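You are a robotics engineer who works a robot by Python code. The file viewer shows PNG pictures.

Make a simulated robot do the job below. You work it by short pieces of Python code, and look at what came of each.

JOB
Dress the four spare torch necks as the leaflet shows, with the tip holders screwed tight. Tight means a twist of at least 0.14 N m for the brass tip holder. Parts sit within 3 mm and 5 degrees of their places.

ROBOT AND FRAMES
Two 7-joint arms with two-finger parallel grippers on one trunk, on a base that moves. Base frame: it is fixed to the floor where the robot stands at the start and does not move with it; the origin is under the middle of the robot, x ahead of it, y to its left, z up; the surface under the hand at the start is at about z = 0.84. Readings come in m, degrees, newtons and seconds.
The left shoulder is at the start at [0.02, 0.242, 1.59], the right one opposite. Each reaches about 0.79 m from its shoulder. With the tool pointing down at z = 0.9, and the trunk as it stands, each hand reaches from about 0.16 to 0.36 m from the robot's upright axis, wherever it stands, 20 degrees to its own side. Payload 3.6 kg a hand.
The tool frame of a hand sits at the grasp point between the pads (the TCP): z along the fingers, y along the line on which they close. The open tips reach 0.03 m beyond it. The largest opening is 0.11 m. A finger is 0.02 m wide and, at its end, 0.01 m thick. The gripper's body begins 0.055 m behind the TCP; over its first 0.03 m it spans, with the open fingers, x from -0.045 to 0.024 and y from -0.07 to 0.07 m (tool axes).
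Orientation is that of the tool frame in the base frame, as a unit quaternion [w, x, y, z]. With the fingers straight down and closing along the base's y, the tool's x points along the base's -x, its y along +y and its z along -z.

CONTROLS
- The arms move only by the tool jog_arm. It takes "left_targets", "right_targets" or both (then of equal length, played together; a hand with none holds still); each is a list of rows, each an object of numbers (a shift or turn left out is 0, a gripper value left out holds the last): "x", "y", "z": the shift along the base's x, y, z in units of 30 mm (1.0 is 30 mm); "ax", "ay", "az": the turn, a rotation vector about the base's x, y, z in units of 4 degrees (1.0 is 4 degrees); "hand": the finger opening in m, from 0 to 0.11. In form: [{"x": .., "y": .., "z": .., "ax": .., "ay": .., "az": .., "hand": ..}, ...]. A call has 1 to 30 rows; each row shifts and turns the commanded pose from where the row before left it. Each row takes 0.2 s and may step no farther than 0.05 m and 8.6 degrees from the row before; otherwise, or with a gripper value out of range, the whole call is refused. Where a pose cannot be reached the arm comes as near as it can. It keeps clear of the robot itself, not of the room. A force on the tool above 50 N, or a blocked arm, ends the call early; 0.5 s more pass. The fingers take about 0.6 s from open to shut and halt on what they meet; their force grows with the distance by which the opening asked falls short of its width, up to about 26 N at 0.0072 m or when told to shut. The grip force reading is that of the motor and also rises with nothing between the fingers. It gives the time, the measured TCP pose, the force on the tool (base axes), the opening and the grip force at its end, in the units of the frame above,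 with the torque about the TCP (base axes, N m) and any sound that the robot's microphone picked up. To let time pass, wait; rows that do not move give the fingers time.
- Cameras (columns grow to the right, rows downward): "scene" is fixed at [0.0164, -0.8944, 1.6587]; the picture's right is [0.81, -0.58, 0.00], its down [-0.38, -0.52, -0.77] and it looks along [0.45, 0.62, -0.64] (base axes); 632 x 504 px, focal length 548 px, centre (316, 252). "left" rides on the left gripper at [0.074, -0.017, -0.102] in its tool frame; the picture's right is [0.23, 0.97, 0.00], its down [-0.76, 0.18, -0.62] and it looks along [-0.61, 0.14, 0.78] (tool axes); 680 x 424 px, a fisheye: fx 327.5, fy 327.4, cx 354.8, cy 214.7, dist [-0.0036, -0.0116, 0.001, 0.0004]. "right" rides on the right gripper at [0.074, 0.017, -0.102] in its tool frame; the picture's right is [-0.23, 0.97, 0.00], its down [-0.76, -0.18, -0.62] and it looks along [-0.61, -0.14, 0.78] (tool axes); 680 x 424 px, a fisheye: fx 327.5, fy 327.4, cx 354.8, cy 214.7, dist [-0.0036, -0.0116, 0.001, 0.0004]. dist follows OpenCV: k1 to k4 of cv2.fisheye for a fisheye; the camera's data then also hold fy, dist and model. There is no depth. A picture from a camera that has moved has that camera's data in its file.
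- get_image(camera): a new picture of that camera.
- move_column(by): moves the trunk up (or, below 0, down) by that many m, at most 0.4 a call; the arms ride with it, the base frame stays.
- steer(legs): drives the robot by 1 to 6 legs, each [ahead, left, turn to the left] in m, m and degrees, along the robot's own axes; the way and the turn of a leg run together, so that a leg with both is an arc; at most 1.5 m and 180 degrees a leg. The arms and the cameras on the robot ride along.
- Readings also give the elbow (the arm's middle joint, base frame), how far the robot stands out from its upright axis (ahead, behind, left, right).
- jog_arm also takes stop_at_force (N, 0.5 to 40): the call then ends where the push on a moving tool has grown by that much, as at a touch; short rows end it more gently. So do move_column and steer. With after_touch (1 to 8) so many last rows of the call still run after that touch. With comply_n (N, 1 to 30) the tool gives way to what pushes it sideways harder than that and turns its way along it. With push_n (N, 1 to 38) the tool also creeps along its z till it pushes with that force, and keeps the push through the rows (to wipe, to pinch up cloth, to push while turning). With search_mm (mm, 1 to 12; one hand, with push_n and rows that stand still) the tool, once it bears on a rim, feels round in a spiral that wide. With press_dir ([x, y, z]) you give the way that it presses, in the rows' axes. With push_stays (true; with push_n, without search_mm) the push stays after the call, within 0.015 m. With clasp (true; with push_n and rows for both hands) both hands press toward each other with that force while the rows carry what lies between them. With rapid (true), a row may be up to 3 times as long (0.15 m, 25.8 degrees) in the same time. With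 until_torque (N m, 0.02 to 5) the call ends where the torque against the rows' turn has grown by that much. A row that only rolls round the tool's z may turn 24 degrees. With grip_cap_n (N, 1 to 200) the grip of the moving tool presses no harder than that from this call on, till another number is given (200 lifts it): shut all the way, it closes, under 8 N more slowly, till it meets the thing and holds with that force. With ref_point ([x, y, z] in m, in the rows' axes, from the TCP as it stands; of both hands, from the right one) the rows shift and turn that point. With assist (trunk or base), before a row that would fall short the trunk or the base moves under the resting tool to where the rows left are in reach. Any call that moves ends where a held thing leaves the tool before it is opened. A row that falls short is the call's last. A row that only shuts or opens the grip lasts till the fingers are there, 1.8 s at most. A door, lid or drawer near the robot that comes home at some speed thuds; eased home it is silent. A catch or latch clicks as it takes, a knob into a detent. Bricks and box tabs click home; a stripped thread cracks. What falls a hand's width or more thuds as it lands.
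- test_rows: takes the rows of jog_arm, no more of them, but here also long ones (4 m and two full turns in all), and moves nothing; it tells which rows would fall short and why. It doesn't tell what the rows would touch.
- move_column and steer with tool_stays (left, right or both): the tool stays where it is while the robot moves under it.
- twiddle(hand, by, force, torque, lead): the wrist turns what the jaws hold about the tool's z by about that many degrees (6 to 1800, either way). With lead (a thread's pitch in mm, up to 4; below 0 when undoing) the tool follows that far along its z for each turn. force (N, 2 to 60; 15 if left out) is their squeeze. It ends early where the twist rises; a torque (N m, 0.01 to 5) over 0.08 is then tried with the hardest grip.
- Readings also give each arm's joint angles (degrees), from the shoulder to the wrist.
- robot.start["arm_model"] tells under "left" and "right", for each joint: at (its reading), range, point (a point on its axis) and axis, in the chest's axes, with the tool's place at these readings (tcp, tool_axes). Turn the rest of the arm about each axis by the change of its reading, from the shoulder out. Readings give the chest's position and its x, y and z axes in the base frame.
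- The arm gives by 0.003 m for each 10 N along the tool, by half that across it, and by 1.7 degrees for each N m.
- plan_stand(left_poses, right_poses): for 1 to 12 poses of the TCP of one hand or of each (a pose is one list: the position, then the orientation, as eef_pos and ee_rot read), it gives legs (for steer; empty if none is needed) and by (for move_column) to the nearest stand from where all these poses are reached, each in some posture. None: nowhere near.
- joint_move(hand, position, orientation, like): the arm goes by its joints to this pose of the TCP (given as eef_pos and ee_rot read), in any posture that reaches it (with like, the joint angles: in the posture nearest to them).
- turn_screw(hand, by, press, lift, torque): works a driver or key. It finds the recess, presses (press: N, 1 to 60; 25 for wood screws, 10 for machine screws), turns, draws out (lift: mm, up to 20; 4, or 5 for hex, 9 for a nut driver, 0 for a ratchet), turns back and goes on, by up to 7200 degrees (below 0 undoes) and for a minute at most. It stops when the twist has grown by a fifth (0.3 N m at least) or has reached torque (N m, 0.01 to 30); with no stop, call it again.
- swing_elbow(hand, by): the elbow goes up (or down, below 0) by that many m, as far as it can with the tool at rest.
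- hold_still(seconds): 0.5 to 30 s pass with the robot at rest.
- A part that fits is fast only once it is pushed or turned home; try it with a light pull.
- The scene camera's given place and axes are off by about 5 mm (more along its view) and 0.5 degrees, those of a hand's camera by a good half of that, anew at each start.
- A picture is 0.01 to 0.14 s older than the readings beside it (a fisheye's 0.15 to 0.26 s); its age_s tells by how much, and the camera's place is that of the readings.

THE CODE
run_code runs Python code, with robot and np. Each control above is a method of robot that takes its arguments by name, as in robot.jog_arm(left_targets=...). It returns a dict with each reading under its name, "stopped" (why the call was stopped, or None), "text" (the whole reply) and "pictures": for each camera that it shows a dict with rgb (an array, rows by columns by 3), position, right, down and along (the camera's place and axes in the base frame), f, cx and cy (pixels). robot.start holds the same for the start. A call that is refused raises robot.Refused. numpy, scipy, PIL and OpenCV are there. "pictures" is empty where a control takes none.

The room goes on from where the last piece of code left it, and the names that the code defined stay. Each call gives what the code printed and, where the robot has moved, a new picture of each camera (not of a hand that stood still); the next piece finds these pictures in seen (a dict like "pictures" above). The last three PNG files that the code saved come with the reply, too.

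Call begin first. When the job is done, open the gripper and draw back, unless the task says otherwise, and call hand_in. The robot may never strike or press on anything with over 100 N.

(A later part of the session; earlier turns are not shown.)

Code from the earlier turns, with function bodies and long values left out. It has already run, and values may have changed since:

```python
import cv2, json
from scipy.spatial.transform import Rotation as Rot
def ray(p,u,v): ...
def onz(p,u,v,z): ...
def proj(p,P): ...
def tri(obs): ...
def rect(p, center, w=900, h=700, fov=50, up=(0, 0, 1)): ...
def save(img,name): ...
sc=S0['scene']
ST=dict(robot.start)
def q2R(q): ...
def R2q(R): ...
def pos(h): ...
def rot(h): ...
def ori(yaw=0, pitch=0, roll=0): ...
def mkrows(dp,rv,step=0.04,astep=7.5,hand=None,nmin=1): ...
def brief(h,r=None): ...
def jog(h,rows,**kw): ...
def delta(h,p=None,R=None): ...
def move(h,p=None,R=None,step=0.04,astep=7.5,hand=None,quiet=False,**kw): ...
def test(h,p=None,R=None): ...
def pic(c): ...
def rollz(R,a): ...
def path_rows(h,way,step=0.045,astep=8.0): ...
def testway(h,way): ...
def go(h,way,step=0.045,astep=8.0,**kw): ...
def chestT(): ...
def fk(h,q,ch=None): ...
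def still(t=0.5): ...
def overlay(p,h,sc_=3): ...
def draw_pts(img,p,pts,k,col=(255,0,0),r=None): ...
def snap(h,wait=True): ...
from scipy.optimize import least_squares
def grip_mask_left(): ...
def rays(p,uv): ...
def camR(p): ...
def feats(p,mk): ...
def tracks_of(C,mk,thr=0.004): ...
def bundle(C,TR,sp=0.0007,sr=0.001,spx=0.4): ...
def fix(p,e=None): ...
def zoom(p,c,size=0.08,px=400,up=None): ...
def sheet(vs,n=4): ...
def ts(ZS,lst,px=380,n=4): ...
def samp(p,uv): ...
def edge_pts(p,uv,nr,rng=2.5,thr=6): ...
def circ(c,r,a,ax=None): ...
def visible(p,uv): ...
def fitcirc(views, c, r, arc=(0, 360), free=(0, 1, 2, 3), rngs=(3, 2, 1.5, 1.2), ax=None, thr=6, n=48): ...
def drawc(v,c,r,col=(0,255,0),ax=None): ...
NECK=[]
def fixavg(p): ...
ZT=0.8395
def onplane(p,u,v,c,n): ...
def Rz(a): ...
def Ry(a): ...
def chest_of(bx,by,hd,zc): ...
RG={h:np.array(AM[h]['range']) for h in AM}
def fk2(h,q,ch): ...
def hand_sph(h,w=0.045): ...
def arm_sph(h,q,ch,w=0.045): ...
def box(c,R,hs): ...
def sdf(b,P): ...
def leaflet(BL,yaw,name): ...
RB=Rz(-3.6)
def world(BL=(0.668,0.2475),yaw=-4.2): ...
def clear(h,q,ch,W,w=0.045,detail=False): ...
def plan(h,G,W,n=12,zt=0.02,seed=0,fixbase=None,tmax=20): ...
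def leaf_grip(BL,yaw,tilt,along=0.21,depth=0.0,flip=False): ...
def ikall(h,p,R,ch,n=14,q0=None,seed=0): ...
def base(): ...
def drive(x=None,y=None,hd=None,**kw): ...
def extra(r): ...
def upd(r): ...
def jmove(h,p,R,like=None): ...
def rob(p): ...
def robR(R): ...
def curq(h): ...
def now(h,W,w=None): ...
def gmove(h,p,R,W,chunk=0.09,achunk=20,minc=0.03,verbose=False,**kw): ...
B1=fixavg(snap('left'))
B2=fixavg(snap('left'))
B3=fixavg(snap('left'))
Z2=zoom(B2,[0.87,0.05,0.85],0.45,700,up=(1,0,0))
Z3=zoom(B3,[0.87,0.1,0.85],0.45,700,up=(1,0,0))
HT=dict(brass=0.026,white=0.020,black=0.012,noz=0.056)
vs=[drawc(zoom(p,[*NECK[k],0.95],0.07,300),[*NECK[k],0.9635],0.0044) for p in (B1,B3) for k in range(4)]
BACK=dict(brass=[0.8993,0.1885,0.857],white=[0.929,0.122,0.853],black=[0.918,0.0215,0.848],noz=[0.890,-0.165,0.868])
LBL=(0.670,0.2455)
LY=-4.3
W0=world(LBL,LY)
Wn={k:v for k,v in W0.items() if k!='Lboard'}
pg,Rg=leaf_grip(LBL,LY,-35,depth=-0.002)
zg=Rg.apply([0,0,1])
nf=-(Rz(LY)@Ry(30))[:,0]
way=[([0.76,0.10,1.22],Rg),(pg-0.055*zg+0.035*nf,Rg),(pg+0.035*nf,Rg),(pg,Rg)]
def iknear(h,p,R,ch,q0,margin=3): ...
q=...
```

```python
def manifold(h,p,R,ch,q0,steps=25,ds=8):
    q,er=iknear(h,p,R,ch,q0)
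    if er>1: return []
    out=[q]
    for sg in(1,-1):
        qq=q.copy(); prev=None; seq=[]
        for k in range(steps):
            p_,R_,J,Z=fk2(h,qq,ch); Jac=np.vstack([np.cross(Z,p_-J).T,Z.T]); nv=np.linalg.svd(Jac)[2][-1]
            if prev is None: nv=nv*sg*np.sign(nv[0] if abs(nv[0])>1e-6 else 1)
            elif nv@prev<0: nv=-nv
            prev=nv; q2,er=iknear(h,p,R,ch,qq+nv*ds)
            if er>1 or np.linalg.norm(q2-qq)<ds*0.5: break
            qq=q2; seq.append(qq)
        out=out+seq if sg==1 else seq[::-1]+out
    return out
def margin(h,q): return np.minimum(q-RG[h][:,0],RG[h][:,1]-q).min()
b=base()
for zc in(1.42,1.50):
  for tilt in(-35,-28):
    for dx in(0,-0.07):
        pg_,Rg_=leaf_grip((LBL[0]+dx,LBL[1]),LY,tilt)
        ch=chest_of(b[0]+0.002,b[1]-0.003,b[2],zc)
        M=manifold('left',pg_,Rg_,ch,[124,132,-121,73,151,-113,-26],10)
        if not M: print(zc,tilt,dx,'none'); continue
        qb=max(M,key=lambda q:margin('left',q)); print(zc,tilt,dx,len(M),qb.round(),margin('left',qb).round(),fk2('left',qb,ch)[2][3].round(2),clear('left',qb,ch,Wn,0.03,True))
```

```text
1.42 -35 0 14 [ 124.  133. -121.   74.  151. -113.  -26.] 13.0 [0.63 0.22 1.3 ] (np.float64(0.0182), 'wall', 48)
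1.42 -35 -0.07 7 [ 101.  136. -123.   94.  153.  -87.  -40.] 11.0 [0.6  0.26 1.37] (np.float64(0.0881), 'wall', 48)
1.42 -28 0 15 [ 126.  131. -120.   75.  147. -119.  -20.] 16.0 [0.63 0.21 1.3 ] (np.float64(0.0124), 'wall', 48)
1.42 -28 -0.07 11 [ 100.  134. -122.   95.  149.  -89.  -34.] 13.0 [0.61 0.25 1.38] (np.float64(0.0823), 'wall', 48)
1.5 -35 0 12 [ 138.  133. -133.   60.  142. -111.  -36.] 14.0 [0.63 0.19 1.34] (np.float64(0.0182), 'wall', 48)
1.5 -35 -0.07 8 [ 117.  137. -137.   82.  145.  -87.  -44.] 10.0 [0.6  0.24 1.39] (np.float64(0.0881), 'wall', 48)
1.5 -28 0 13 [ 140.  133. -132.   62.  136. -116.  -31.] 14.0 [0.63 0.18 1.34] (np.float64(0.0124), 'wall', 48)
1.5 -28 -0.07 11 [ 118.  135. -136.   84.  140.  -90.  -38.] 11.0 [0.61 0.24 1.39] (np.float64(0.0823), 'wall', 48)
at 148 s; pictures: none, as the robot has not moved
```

```python
r=upd(robot.move_column(by=0.05)); brief('left')
way=[([0.81,0.17,1.19],Rot.from_rotvec((Rg*rot('left').inv()).as_rotvec()*0.5)*rot('left')),(pg-0.055*zg+0.04*nf,Rg),(pg+0.035*nf,Rg),(pg,Rg),(pg+[-0.07,0,0],Rg)]
testway('left',way)
ok=gmove('left',*way[0],W0,chunk=0.05,achunk=12,minc=0.025,verbose=True)
ok=ok and gmove('left',*way[1],W0,chunk=0.04,achunk=8,minc=0.018,verbose=True)
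```

```text
left pos [0.8485 0.2719 1.2292] z [ 0.1739  0.094  -0.9803] yaw -88.8 F [0.5, -0.2, 0.1] T [0.01, 0.04, -0.01] w 0.1099 g 0.1 stop None t 148.8
every row is in reach
  q [  66.9  141.8 -110.2   89.9  129.5  -62.   -58.3] elbow [0.579, 0.2771, 1.5545] chest z 1.4719 clear (np.float64(0.0617), 'wall', 38)
  q [  69.2  139.1 -111.    88.8  138.4  -67.8  -58.2] elbow [0.5894, 0.2738, 1.5423] chest z 1.472 clear (np.float64(0.0635), 'wall', 39)
  q [  72.5  136.3 -113.1   86.9  147.1  -73.3  -57.9] elbow [0.6034, 0.2693, 1.5252] chest z 1.472 clear (np.float64(0.0648), 'wall', 39)
left pos [0.8107 0.1696 1.1911] z [-0.1673 -0.2476 -0.9543] yaw -85.8 F [0.6, 0.1, -0.4] T [0.03, -0.01, 0.02] w 0.1099 g 0.0 stop None t 151.4
  q [  72.5  136.3 -113.1   86.9  147.1  -73.3  -57.9] elbow [0.6034, 0.2693, 1.5252] chest z 1.472 clear (np.float64(0.0648), 'wall', 39)
  q [  75.4  132.9 -114.9   84.2  153.8  -77.6  -57. ] elbow [0.6139, 0.2622, 1.5125] chest z 1.472 clear (np.float64(0.059), 'wall', 39)
  q [  82.5  131.3 -115.6   81.9  156.7  -85.2  -51.8] elbow [0.622, 0.2586, 1.4799] chest z 1.4682 clear (np.float64(0.0503), 'wall', 48)
  q [  92.5  129.8 -118.3   78.3  159.7  -93.4  -46.3] elbow [0.6244, 0.2535, 1.4445] chest z 1.4669 clear (np.float64(0.038), 'wall', 48)
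  q [ 103.8  128.7 -122.9   74.3  161.5 -100.2  -41.4] elbow [0.6343, 0.2444, 1.4179] chest z 1.4715 clear (np.float64(0.0283), 'wall', 48)
left pos [0.7994 0.056  1.1626] z [-0.4512 -0.5362 -0.7134] yaw -75.5 F [-0.2, 0.0, -0.3] T [-0.01, 0.01, 0.02] w 0.1099 g 0.1 stop None t 154.7
  q [ 103.8  128.7 -122.9   74.3  161.5 -100.2  -41.4] elbow [0.6343, 0.2444, 1.4179] chest z 1.4715 clear (np.float64(0.0283), 'wall', 48)
at 155 s; pictures: scene, right, left
```

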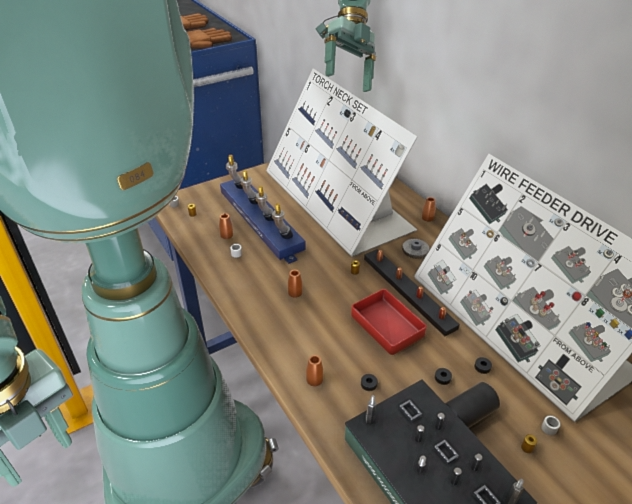

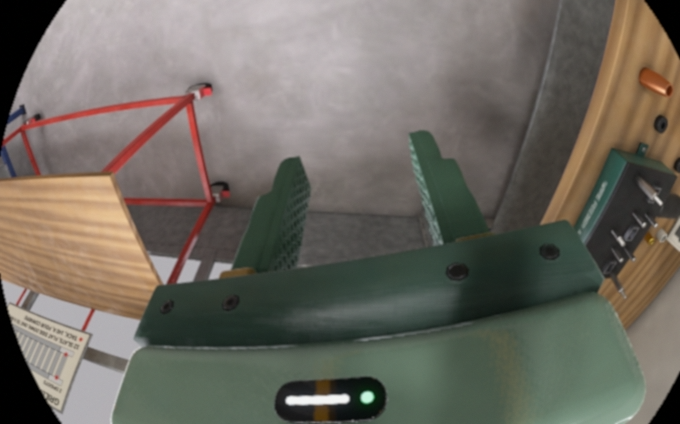

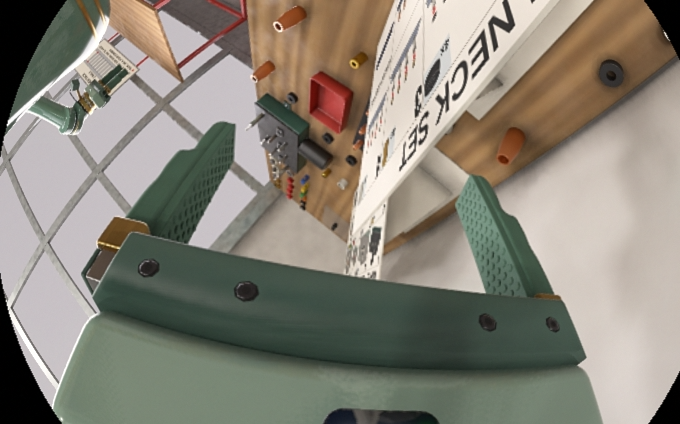

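```python
r=move('left',pg+0.03*nf,Rg,step=0.01,stop_at_force=3); now('left',Wn)
if not r['stopped']:
    r=move('left',pg+0.008*nf,Rg,step=0.006,stop_at_force=3); now('left',Wn)
p=fixavg(snap('left')); v=dict(p,rgb=p['rgb'].copy())
Rb=Rz(LY)@Ry(30)
for t in np.linspace(-0.2,0.06,27):
    uv=proj(v,pg-0.002*Rb[:,2]+t*Rb[:,1]); cv2.circle(v['rgb'],(int(uv[0]+.5),int(uv[1]+.5)),1,(255,0,0),-1)
save(cv2.resize(v['rgb'],None,fx=2,fy=2,interpolation=cv2.INTER_CUBIC),'a.png')
```

```text
left pos [0.7797 0.0272 1.1212] z [-0.4508 -0.54   -0.7108] yaw -75.2 F [0.7, 0.2, -1.2] T [0.02, 0.01, 0.0] w 0.1099 g 0.0 stop None t 157.2
  q [ 114.7  130.8 -130.5   76.6  152.4  -95.2  -40.2] elbow [0.6264, 0.2384, 1.3769] chest z 1.4734 clear (np.float64(0.0457), 'wall', 48)
left pos [0.8023 0.0258 1.1105] z [-0.4532 -0.5421 -0.7076] yaw -74.6 F [-0.4, -0.6, 0.5] T [-0.02, 0.03, 0.01] w 0.1099 g 0.0 stop None t 158.5
  q [ 124.5  129.9 -131.9   68.   150.4 -103.1  -37.2] elbow [0.6319, 0.2146, 1.3578] chest z 1.4733 clear (np.float64(0.0238), 'wall', 48)
at 159 s; pictures: scene, left, a.png
```

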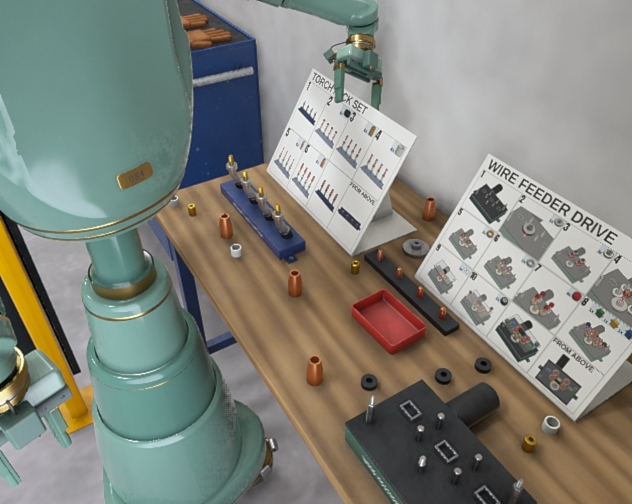

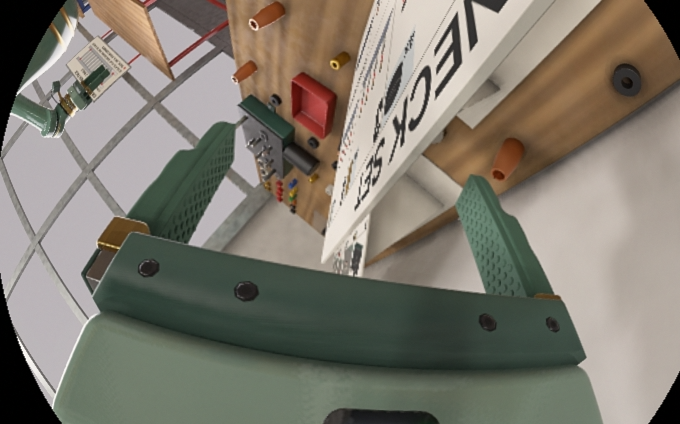

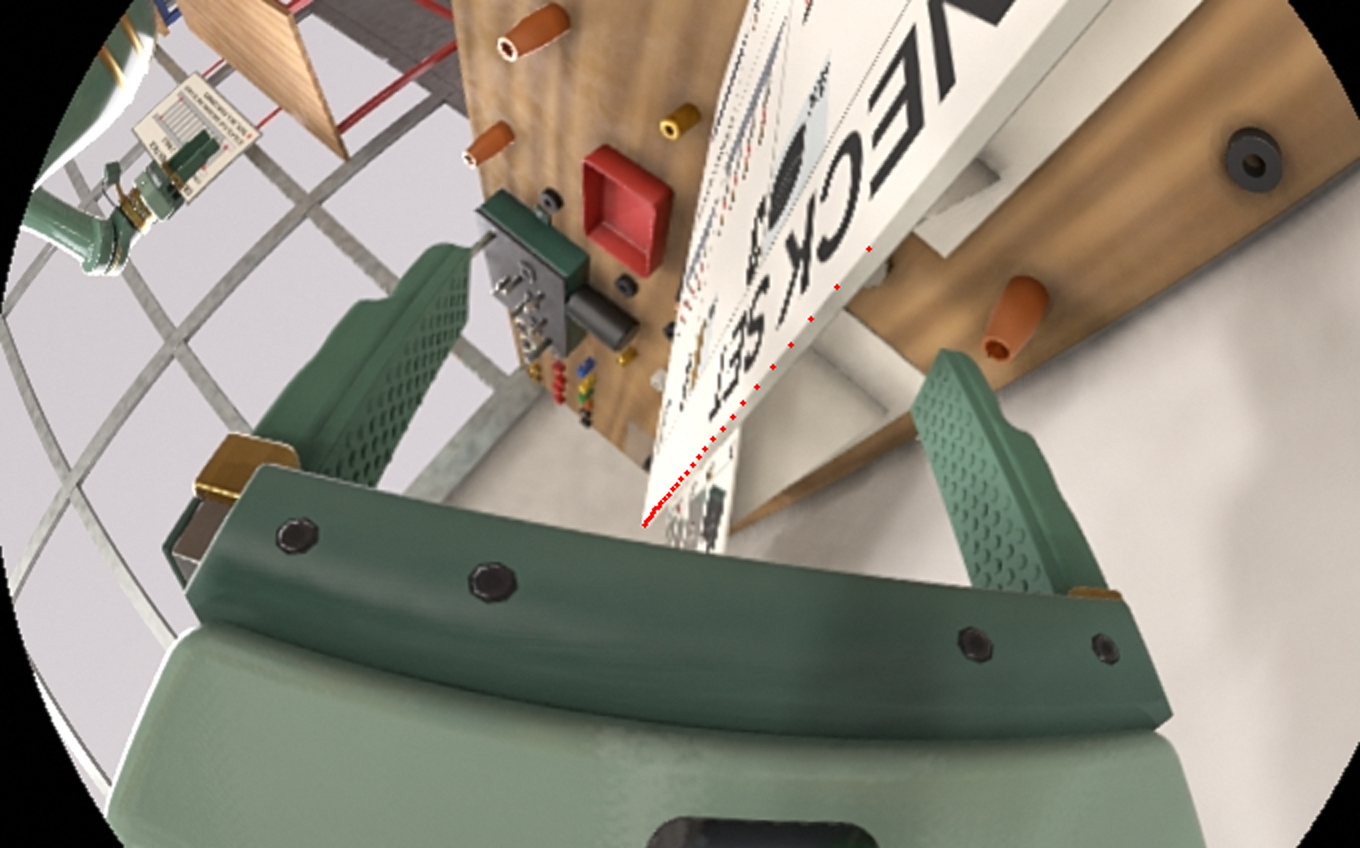

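```python
def grip(h,w,n=1,**kw):
    r=upd(robot.jog_arm(**{h+'_targets':[{'hand':float(w)}]*n},**kw)); return r
r=move('left',pg+0.001*nf-0.004*Rb[:,2],None,step=0.004,stop_at_force=3); now('left',Wn)
grip('left',0.03); grip('left',0.014); brief('left')
r=still(1.0); print('free',r['left_contact_force'],r['left_ft_torque'])
grip('left',0.0); r=still(1.0); brief('left')
LG0=(pos('left'),rot('left'))
```

```text
left pos [0.8036 0.0246 1.1029] z [-0.4518 -0.5433 -0.7076] yaw -74.6 F [-0.7, -0.5, -0.1] T [0.0, -0.03, 0.02] w 0.1099 g 0.0 stop None t 159.9
  q [ 129.2  131.  -132.    65.6  147.6 -106.2  -35.8] elbow [0.6289, 0.2097, 1.3422] chest z 1.4736 clear (np.float64(0.0213), 'wall', 48)
left pos [0.804  0.0244 1.1036] z [-0.4518 -0.5433 -0.7076] yaw -74.6 F [0.5, -0.6, 0.4] T [0.05, -0.01, 0.01] w 0.0145 g 0.1 stop None t 161.3
free [-0.5, 0.0, -0.3] [-0.01, 0.0, 0.04]
left pos [0.8042 0.0247 1.1012] z [-0.4482 -0.5448 -0.7088] yaw -74.6 F [0.4, 0.2, -0.2] T [-0.06, -0.1, -0.02] w 0.0029 g 25.8 stop None t 163.9
at 164 s; pictures: scene, left
```

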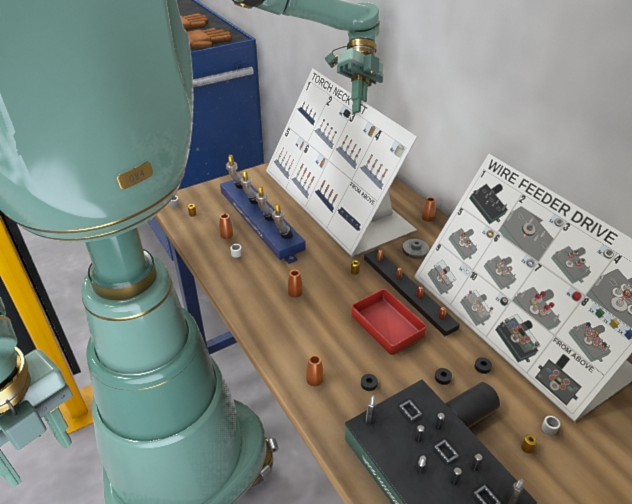

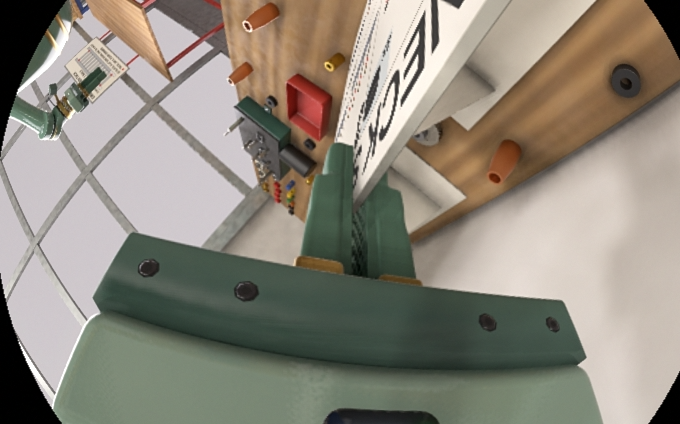

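```python
jog('left',mkrows([0,0,0.002],[0,0,0],0.001)); r=still(1.0); brief('left')
fwd=-RB[:,0]
r=jog('left',mkrows(fwd*0.035+[0,0.002,0],[0,0,0],0.003),stop_at_force=6); still(1.0); brief('left'); now('left',Wn)
p=pic('scene'); save(cv2.resize(p['rgb'][50:290,200:460],None,fx=4,fy=4,interpolation=cv2.INTER_CUBIC),'a.png')
```

```text
left pos [0.8052 0.0232 1.1035] z [-0.4497 -0.5413 -0.7105] yaw -75.0 F [-0.5, -1.2, -1.9] T [-0.02, -0.13, 0.02] w 0.0029 g 26.1 stop None t 165.6
left pos [0.7692 0.0281 1.1029] z [-0.4562 -0.5418 -0.706 ] yaw -74.6 F [0.5, 0.4, -2.8] T [-0.04, -0.15, -0.04] w 0.0029 g 26.0 stop None t 169.5
  q [ 124.1  136.7 -129.4   76.8  145.  -102.1  -34. ] elbow [0.6, 0.2354, 1.3404] chest z 1.4736 clear (np.float64(0.0556), 'wall', 48)
at 170 s; pictures: scene, left, a.png
```

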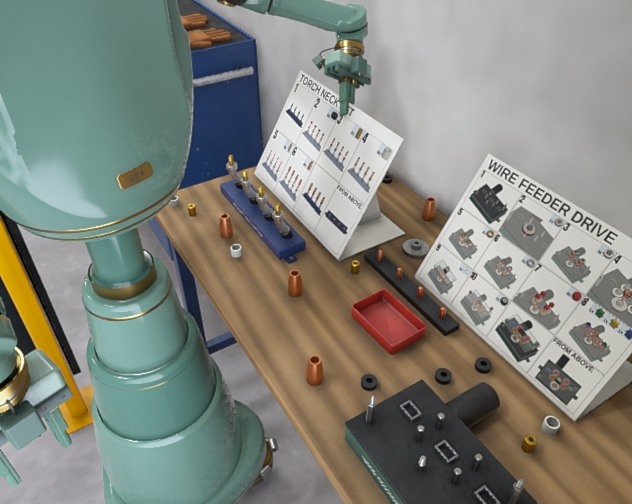

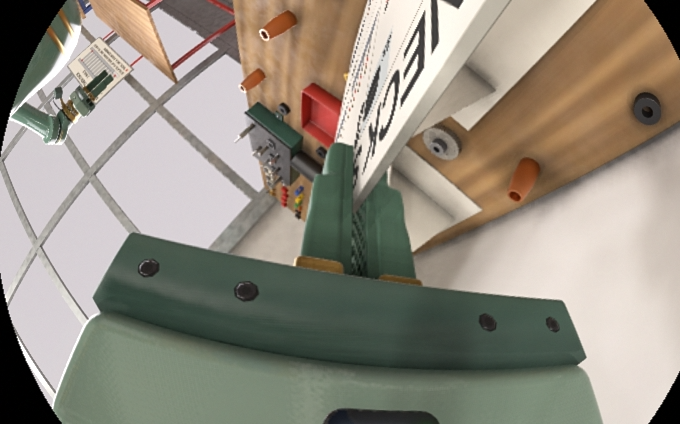

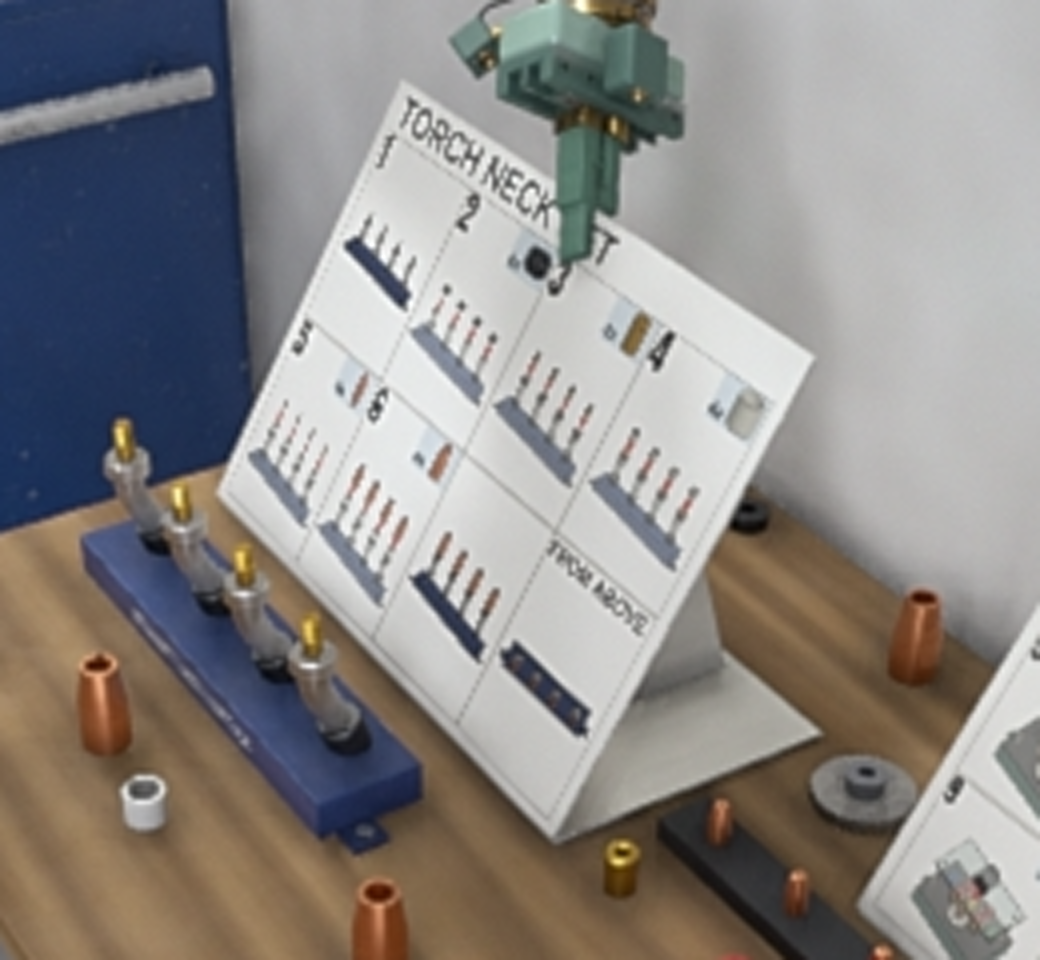

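```python
r=jog('left',mkrows(fwd*0.029,[0,0,0],0.003),stop_at_force=3); still(0.5); brief('left')
jog('left',mkrows([0,0,-0.002],[0,0,0],0.001)); still(1.0); brief('left')
LG1=(pos('left'),rot('left'))
grip('left',0.012); grip('left',0.05); brief('left')
r=move('left',pos('left')-0.06*zg,None,step=0.01,stop_at_force=3); now('left',Wn)
p=pic('scene'); save(cv2.resize(p['rgb'][50:290,200:460],None,fx=4,fy=4,interpolation=cv2.INTER_CUBIC),'a.png')
```

```text
left pos [0.7399 0.03   1.1035] z [-0.4562 -0.5418 -0.706 ] yaw -74.6 F [-0.2, -0.7, -2.4] T [0.03, -0.16, -0.02] w 0.0029 g 26.2 stop None t 172.5
left pos [0.74   0.0288 1.1013] z [-0.4562 -0.5418 -0.706 ] yaw -74.6 F [0.2, 0.0, -2.0] T [-0.02, -0.16, -0.02] w 0.0029 g 25.8 stop None t 174.2
left pos [0.7409 0.03   1.1018] z [-0.4555 -0.5418 -0.7064] yaw -74.6 F [-0.6, -0.4, -0.1] T [-0.02, -0.04, -0.03] w 0.0497 g 0.1 stop None t 175.6
left pos [0.7667 0.0615 1.1441] z [-0.4532 -0.5421 -0.7076] yaw -74.6 F [0.1, 0.3, 0.1] T [0.01, -0.02, 0.0] w 0.0497 g 0.1 stop None t 178.4
  q [ 114.5  138.5 -120.9   81.   151.2 -106.6  -31.9] elbow [0.5953, 0.261, 1.371] chest z 1.4728 clear (np.float64(0.0597), 'wall', 48)
at 178 s; pictures: scene, left, a.png
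```

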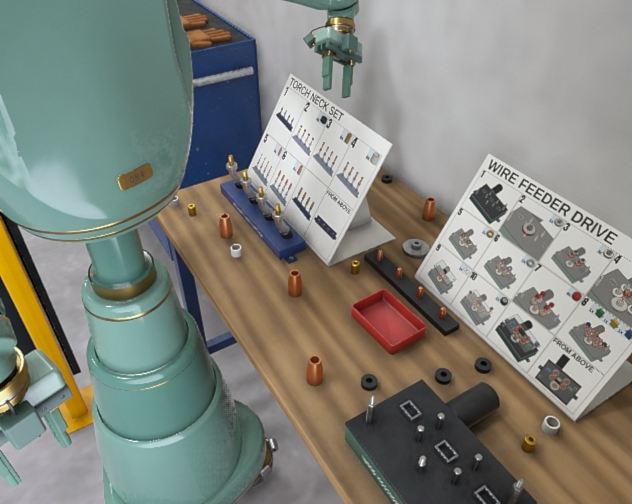

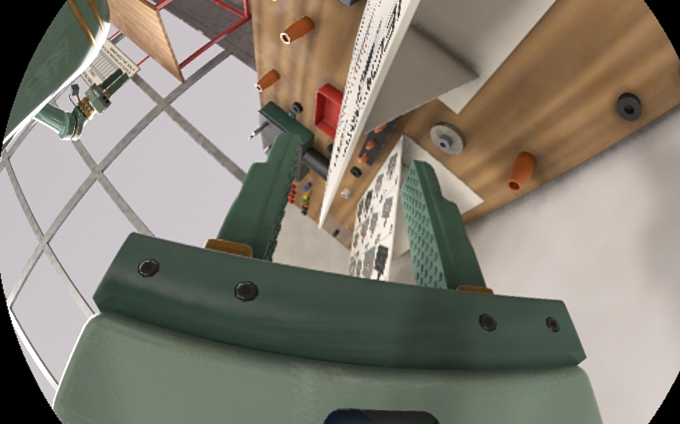

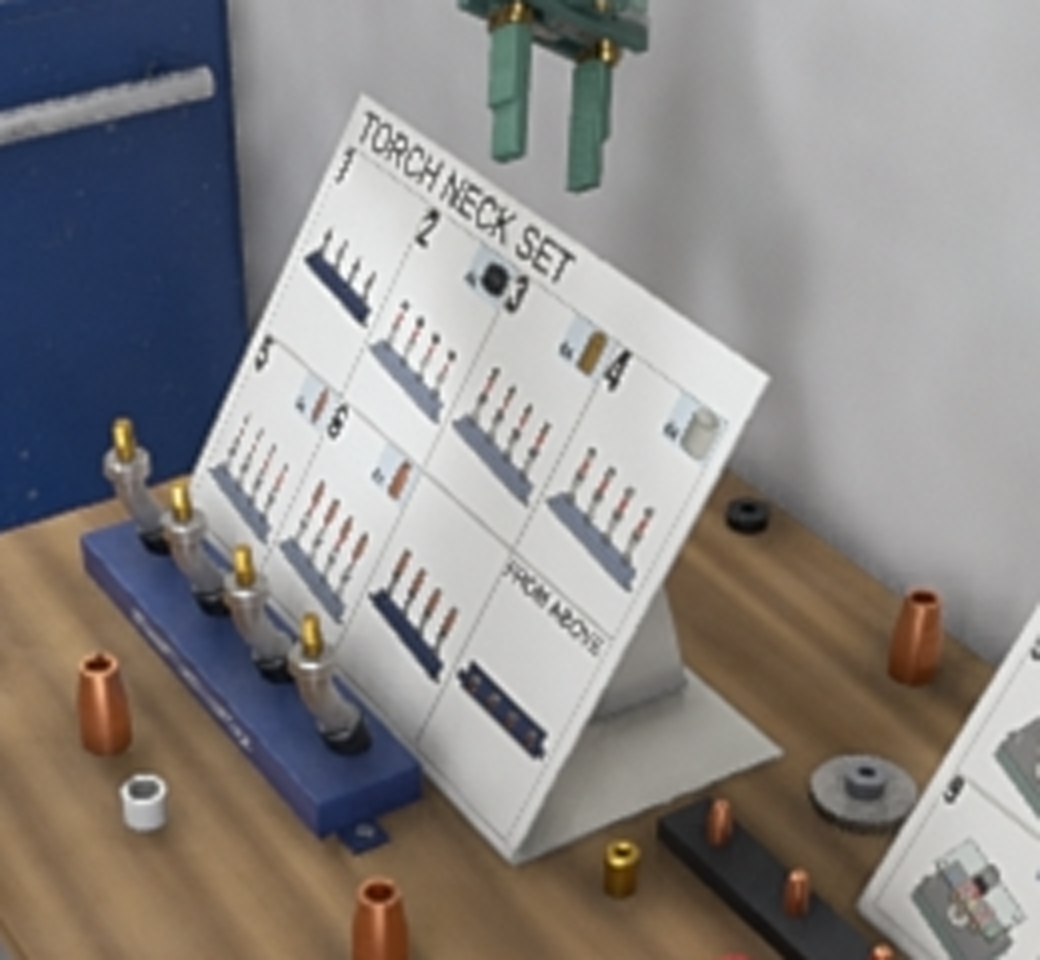

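```python
LBL1=(0.603,0.250); W1=world(LBL1,-4.0)
b=base(); cA,cc=chestT()
def chest_at(zc):
    A,c=chest_of(b[0]+0.002,b[1]-0.003,b[2],zc); return A,c
print(chest_at(cc[2])[1],cc)
def entry_clear(h,q,zc,W,w=0.045,top=0.29):
    A,c=chest_at(zc); return min((clear(h,q,(A,c+[0,0,dz]),W,w,True)+(round(dz,2),) for dz in np.arange(0,top,0.02)),key=lambda a:a[0])
BEST={}
for n in('noz','black','white','brass'):
    res_=[]
    for zc in(1.33,1.37):
        for pitch in((12,18,24) if n in('noz','brass') else (18,22,26)):
            R_=ori(-3.6,pitch); p_=np.array(BACK[n])-0.021*R_.apply([0,0,1])
            M=manifold('left',p_,R_,chest_at(zc),[10,88,-92,65,90,-20,75] ,8,ds=10)
            for q in M: res_.append((clear('left',q,chest_at(zc),W1,0.045,True),zc,pitch,q))
    res_.sort(key=lambda a:-a[0][0]); print(n); BEST[n]=res_
    for c,zc,pitch,q in res_[:4]: print('  ',c,zc,pitch,q.round(),fk2('left',q,chest_at(zc))[2][3].round(3),entry_clear('left',q,zc,W1))
```

```text
[ 0.1841 -0.0283  1.4728] [ 0.1814 -0.0191  1.4728]
noz
   (np.float64(0.0272), 'Lboard', 55) 1.37 18 [  78.   69. -144.   69.   87.  -27.  101.] [ 0.73  -0.044  1.316] (np.float64(0.0082), 'Lboard', 46, np.float64(0.12))
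   (np.float64(0.0267), 'Lboard', 55) 1.33 18 [  85.   78. -137.   78.   82.  -38.  102.] [ 0.738 -0.005  1.297] (np.float64(0.0082), 'Lboard', 46, np.float64(0.12))
   (np.float64(0.0267), 'Lboard', 55) 1.37 18 [  74.   70. -136.   69.   85.  -30.  101.] [ 0.731 -0.034  1.311] (np.float64(0.0082), 'Lboard', 46, np.float64(0.12))
   (np.float64(0.0262), 'Lboard', 55) 1.33 18 [  79.   79. -129.   78.   81.  -40.  102.] [0.738 0.001 1.292] (np.float64(0.0082), 'Lboard', 46, np.float64(0.12))
black
   (np.float64(0.0217), 'Lboard', 55) 1.33 22 [-39.  93. -37.  78.  36. -10. 131.] [0.734 0.06  1.311] (np.float64(0.0149), 'Lboard', 46, np.float64(0.16))
   (np.float64(0.0216), 'Lboard', 55) 1.33 22 [-32.  92. -43.  78.  38. -11. 129.] [0.733 0.062 1.311] (np.float64(0.0149), 'Lboard', 46, np.float64(0.16))
   (np.float64(0.0214), 'Lboard', 55) 1.33 22 [-25.  92. -50.  78.  39. -11. 127.] [0.733 0.063 1.31 ] (np.float64(0.0149), 'Lboard', 46, np.float64(0.16))
   (np.float64(0.0213), 'Lboard', 55) 1.33 22 [-18.  92. -56.  78.  41. -11. 125.] [0.732 0.065 1.31 ] (np.float64(0.0149), 'Lboard', 46, np.float64(0.16))
white
   (np.float64(0.02), 'wall', 14) 1.33 22 [-52.  92. -42.  70.  91.  14.  69.] [0.731 0.069 1.306] (np.float64(0.0194), 'Lboard', 46, np.float64(0.16))
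   (np.float64(0.02), 'wall', 14) 1.33 22 [-45.  92. -49.  70.  91.  14.  69.] [0.731 0.071 1.306] (np.float64(0.0194), 'Lboard', 46, np.float64(0.16))
   (np.float64(0.02), 'wall', 14) 1.33 22 [-37.  92. -56.  70.  91.  13.  69.] [0.731 0.072 1.306] (np.float64(0.0194), 'Lboard', 46, np.float64(0.16))
   (np.float64(0.02), 'wall', 14) 1.33 22 [-30.  91. -62.  70.  90.  13.  69.] [0.73  0.073 1.307] (np.float64(0.0194), 'Lboard', 46, np.float64(0.16))
brass
   (np.float64(0.0153), 'Lrib01', 46) 1.33 12 [-57.  89. -46.  64.  50.  28. 104.] [0.727 0.085 1.3  ] (np.float64(0.0041), 'Lboard', 46, np.float64(0.12))
   (np.float64(0.0153), 'Lrib01', 46) 1.33 12 [-50.  89. -54.  64.  50.  28. 104.] [0.727 0.084 1.3  ] (np.float64(0.0041), 'Lboard', 46, np.float64(0.12))
   (np.float64(0.0153), 'Lrib01', 46) 1.33 12 [-43.  90. -61.  64.  51.  28. 104.] [0.727 0.084 1.299] (np.float64(0.0041), 'Lboard', 46, np.float64(0.12))
   (np.float64(0.0153), 'Lrib01', 46) 1.33 12 [-36.  90. -68.  64.  51.  28. 104.] [0.727 0.084 1.299] (np.float64(0.0041), 'Lboard', 46, np.float64(0.12))
at 178 s; pictures: none, as the robot has not moved
```

```python
ok=gmove('left',[0.78,0.06,1.17],Rot.from_rotvec((ori(-3.6,20)*rot('left').inv()).as_rotvec()*0.3)*rot('left'),W1,chunk=0.05,achunk=15,minc=0.03)
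r=upd(robot.move_column(by=1.61-ST['chest position'][2])); brief('left'); now('left',W1)
testway('left',[([0.84,-0.05,1.2],ori(-3.6,20))])
ok=ok and gmove('left',[0.84,-0.05,1.2],ori(-3.6,20),W1,chunk=0.05,achunk=15,minc=0.03,verbose=True)
```

```text
left pos [0.7815 0.0602 1.1708] z [-0.1465 -0.5408 -0.8283] yaw -53.4 F [0.2, 1.1, 0.8] T [-0.01, 0.0, -0.03] w 0.0497 g 0.1 stop None t 180.4
  q [ 101.6  144.2 -114.5   97.8  136.   -78.4  -15.4] elbow [0.565, 0.2894, 1.4133] chest z 1.4721 clear (np.float64(0.0621), 'Lboard', 1)
left pos [0.78  0.06  1.308] z [-0.149  -0.5413 -0.8275] yaw -53.4 F [-0.2, 0.2, -0.9] T [-0.03, 0.01, 0.01] w 0.0497 g 0.0 stop None t 182.6
  q [  85.7  138.  -117.4   98.1  146.7  -63.2  -28.7] elbow [0.5908, 0.284, 1.6125] chest z 1.6084 clear (np.float64(0.0849), 'wall', 39)
every row is in reach
  q [  81.3  133.9 -119.8  102.7  135.4  -44.7  -17.2] elbow [0.6103, 0.2698, 1.6231] chest z 1.6085 clear (np.float64(0.086), 'wall', 38)
  q [  67.9  124.3 -118.8  106.   121.7  -23.2    2. ] elbow [0.6477, 0.2298, 1.6531] chest z 1.6085 clear (np.float64(0.084), 'wall', 38)
  q [  4.2 112.1 -82.2 107.4 113.7  10.2  24.7] elbow [0.7105, 0.0981, 1.7011] chest z 1.6083 clear (np.float64(0.0857), 'wall', 38)
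  q [-34.7 114.2 -50.1 105.2 147.1  16.5  11.5] elbow [0.7247, 0.0188, 1.6878] chest z 1.6083 clear (np.float64(0.0841), 'wall', 38)
  q [-64.5 125.6 -30.8 100.5 159.6  18.6  26. ] elbow [0.7122, -0.073, 1.6604] chest z 1.61 clear (np.float64(0.0864), 'wall', 14)
left pos [ 0.8408 -0.0489  1.2007] z [ 0.3441 -0.0223 -0.9387] yaw -3.5 F [0.4, -0.6, 0.7] T [0.02, 0.0, 0.0] w 0.0497 g 0.1 stop None t 188.4
  q [-64.5 125.6 -30.8 100.5 159.6  18.6  26. ] elbow [0.7122, -0.073, 1.6604] chest z 1.61 clear (np.float64(0.0864), 'wall', 14)
at 188 s; pictures: scene, right, left
```

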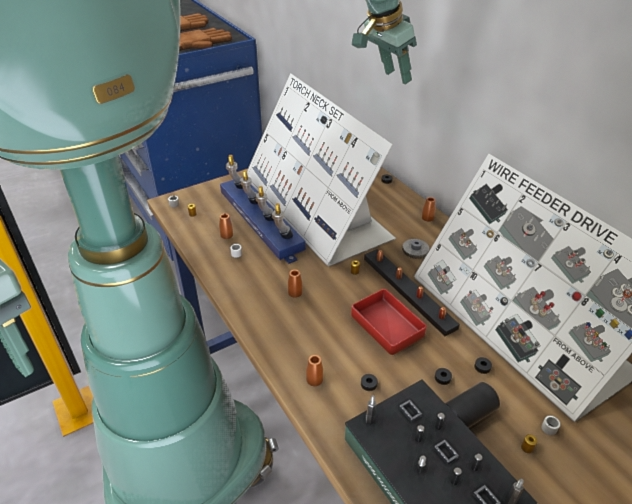

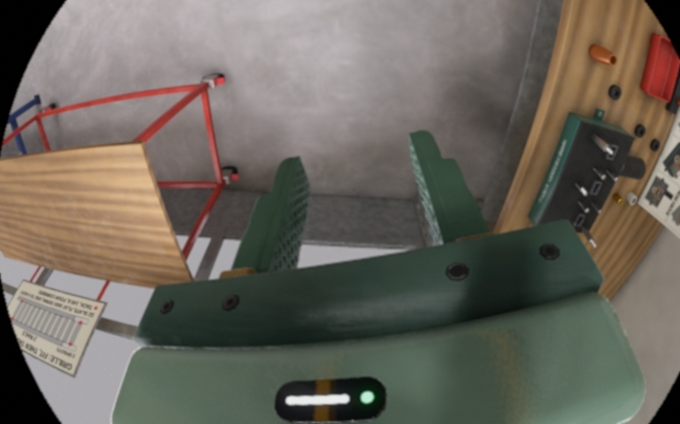

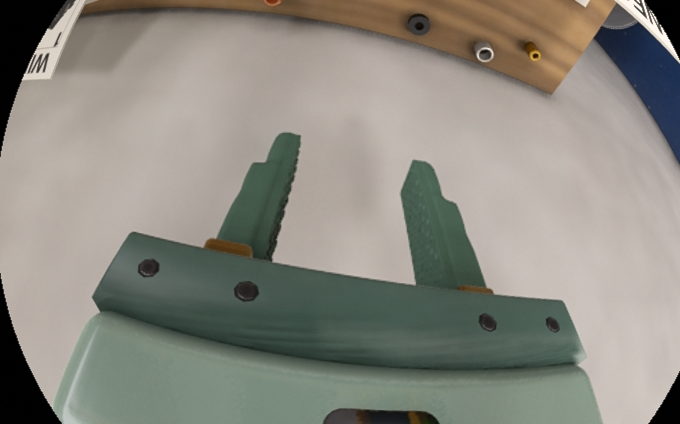

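```python
def sweep(h,q0,q1,W,ch=None):
    ch=chestT() if ch is None else ch
    cs=[clear(h,q0+(q1-q0)*t,ch,W,ST[h+'_grip_width'],True) for t in np.linspace(0,1,25)]
    P=np.array([fk2(h,q0+(q1-q0)*t,ch)[0] for t in np.linspace(0,1,25)]); dev=np.linalg.norm(P-(P[0]+(P[-1]-P[0])*np.linspace(0,1,25)[:,None]),axis=1).max()
    return min(cs,key=lambda a:a[0]),round(dev,3),P[:,2].min().round(3)
def plan_back(n,pitch,zc,q0,dx=0.0,yaw=-3.6,zt=0.021):
    R_=ori(yaw,pitch); p_=np.array(BACK[n])-zt*R_.apply([0,0,1])
    M=manifold('left',p_,R_,chest_at(zc),q0,10,ds=10)
    scv=[clear('left',q,chest_at(zc),W1,0.045,True)[0]+min(margin('left',q),40)*0.0001-abs(q[0]-20)*0.00002 for q in M]
    q=M[int(np.argmax(scv))]
    zt_=ST['chest position'][2]; pe=p_+[dx,0,zt_-zc]
    qe,er=iknear('left',pe,R_,chestT(),q)
    qd,_=iknear('left',p_+[dx,0,0.04],R_,chest_at(zc+0.04),q)
    print(n,'grasp',p_,q.round(),clear('left',q,chest_at(zc),W1,0.045,True),'\n entry',pe,qe.round(),round(er,2),entry_clear('left',qd,zc+0.04,W1,top=0.25),'\n sweep',sweep('left',curq('left'),qe,W1))
    return p_,R_,pe,qe
BACK['noz'][2]=0.866
PB=plan_back('noz',18,1.34,[45,75,-100,72,80,-40,100],dx=0.012)
```

```text
noz grasp [ 0.8835 -0.1646  0.886 ] [  57.   79. -104.   76.   79.  -43.  100.] (np.float64(0.0241), 'Lboard', 55) 
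 entry [ 0.8955 -0.1646  1.156 ] [  56.   75. -104.   68.   86.  -43.   93.] 0.0 (np.float64(0.0198), 'Lboard', 46, np.float64(0.1)) 
 sweep ((np.float64(0.0182), 'wall', 14), np.float64(0.111), np.float64(1.139))
at 188 s; pictures: none, as the robot has not moved
```

```python
p_,R_,pe,qe=PB
p1=pe+[-0.05,0,0.035]; q1,er=iknear('left',p1,R_,chestT(),qe); print(q1.round(),sweep('left',curq('left'),q1,W1))
jmove('left',p1,R_,q1); now('left',W1)
ok=gmove('left',pe,R_,W1,chunk=0.035,minc=0.015,verbose=True)
```

```text
[  59.   83. -102.   88.   76.  -53.  111.] ((np.float64(0.0525), 'wall', 14), np.float64(0.092), np.float64(1.172))
left pos [ 0.845  -0.1642  1.1915] z [ 0.3059 -0.0201 -0.9519] yaw -3.8 F [0.5, -0.7, -0.6] T [0.0, 0.01, -0.02] w 0.0497 g 0.0 stop None t 192.1
  q [44.4, 82.4, -86.7, 86.7, 75.9, -54.6, 109.3] elbow [0.7281, 0.0453, 1.5664]
  q [ 44.4  82.4 -86.7  86.7  75.9 -54.6 109.3] elbow [0.7281, 0.0453, 1.5664] chest z 1.6155 clear (np.float64(0.0733), 'wall', 38)
  q [ 43.1  79.2 -86.7  78.   78.3 -50.  102.3] elbow [0.7283, 0.0341, 1.5525] chest z 1.6155 clear (np.float64(0.0493), 'wall', 38)
  q [ 41.9  74.5 -86.3  66.8  83.5 -46.1  92.5] elbow [0.7258, 0.0199, 1.5364] chest z 1.6155 clear (np.float64(0.0243), 'wall', 38)
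left pos [ 0.8949 -0.1646  1.1559] z [ 0.3077 -0.0218 -0.9512] yaw -3.7 F [0.5, 0.3, 0.3] T [0.01, 0.0, -0.04] w 0.0497 g 0.0 stop None t 193.8
  q [ 41.9  74.5 -86.3  66.8  83.5 -46.1  92.5] elbow [0.7258, 0.0199, 1.5364] chest z 1.6155 clear (np.float64(0.0243), 'wall', 38)
at 194 s; pictures: scene, left
```

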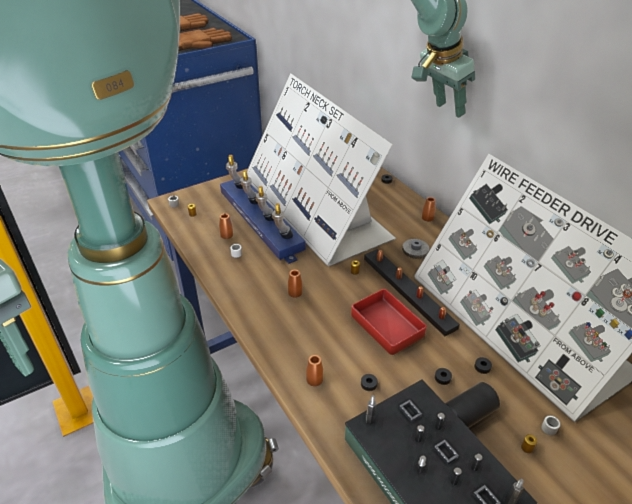

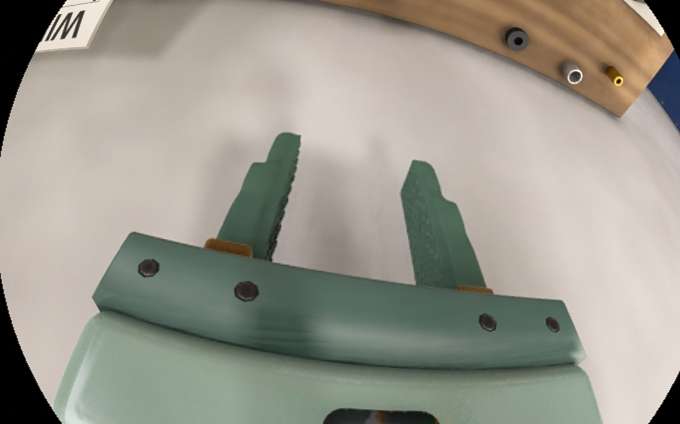

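```python
def column_to(h,z,W,step=0.055,minc=0.012,f=4):
    while abs(z-pos(h)[2])>0.003:
        d=float(np.clip(z-pos(h)[2],-step,step))
        r=upd(robot.move_column(by=d,stop_at_force=f))
        c=clear(h,curq(h),chestT(),W,ST[h+'_grip_width'],True); print('  ',pos(h),curq(h),c,ST[h+'_contact_force'],ST['chest position'][2])
        if r['stopped'] or c[0]<minc: print('HALT',r['stopped']); return False
    return True
ok=column_to('left',0.95,W1)
N1=fixavg(snap('left'))
```

```text
[ 0.8966 -0.1641  1.1009] [ 22.7  72.4 -58.7  66.2  79.1 -52.9  91.2] (np.float64(0.0213), 'wall', 14) [-0.3, -0.1, 0.2] 1.5634
   [ 0.8965 -0.1647  1.0455] [ 12.3  69.9 -41.8  66.4  75.8 -57.8  89.8] (np.float64(0.0212), 'wall', 14) [-0.6, 0.4, 0.6] 1.5073
   [ 0.8961 -0.1655  0.9901] [  6.6  67.7 -31.3  67.1  73.3 -61.2  89. ] (np.float64(0.0222), 'wall', 14) [-0.3, 0.5, -0.3] 1.4519
   [ 0.896  -0.1648  0.9514] [  3.1  65.9 -24.4  67.8  71.5 -63.4  88.3] (np.float64(0.0228), 'wall', 14) [0.0, 0.3, -0.3] 1.4118
at 209 s; pictures: scene, right, left
```

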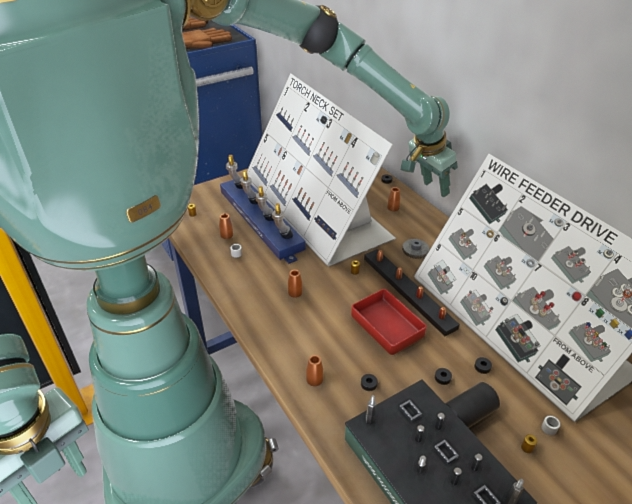

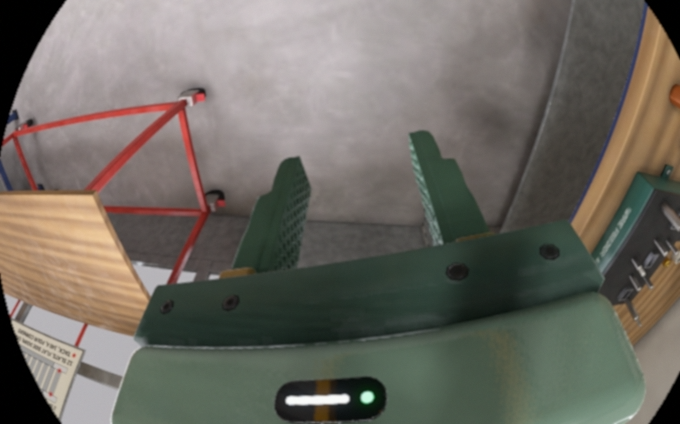

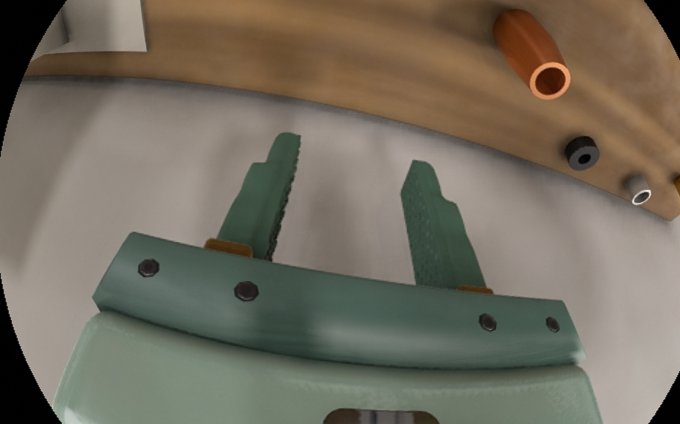

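```python
c=onz(N1,549,80,ZT+0.056); print(c)
f=fitcirc([N1],c,0.0108,free=(0,1)); print(f); f=fitcirc([N1],c,0.008,free=(0,1)); print(f)
print('scene',onz(sc,394,188,ZT+0.056),onz(sc,431,199,ZT+0.056))
print('black',onz(N1,585,158,ZT+0.012),'white',onz(N1,641,197,ZT+0.02))
A3=pic('scene')
save(sheet([cv2.resize(a['rgb'][150:480,150:600],None,fx=2,fy=2,interpolation=cv2.INTER_CUBIC) for a in(sc,A3)],2),'a.png')
```

```text
[ 0.8483 -0.083   0.8955]
(array([ 0.8486, -0.0822,  0.8955,  0.0108]), 0.14863003945994957, 48)
(array([ 0.8486, -0.0822,  0.8955,  0.008 ]), 0.1797749830810767, 48)
scene [ 0.8498 -0.0695  0.8955] [ 0.8907 -0.1586  0.8955]
black [0.9172 0.0232 0.8515] white [0.9295 0.1225 0.8595]
at 209 s; pictures: a.png
```

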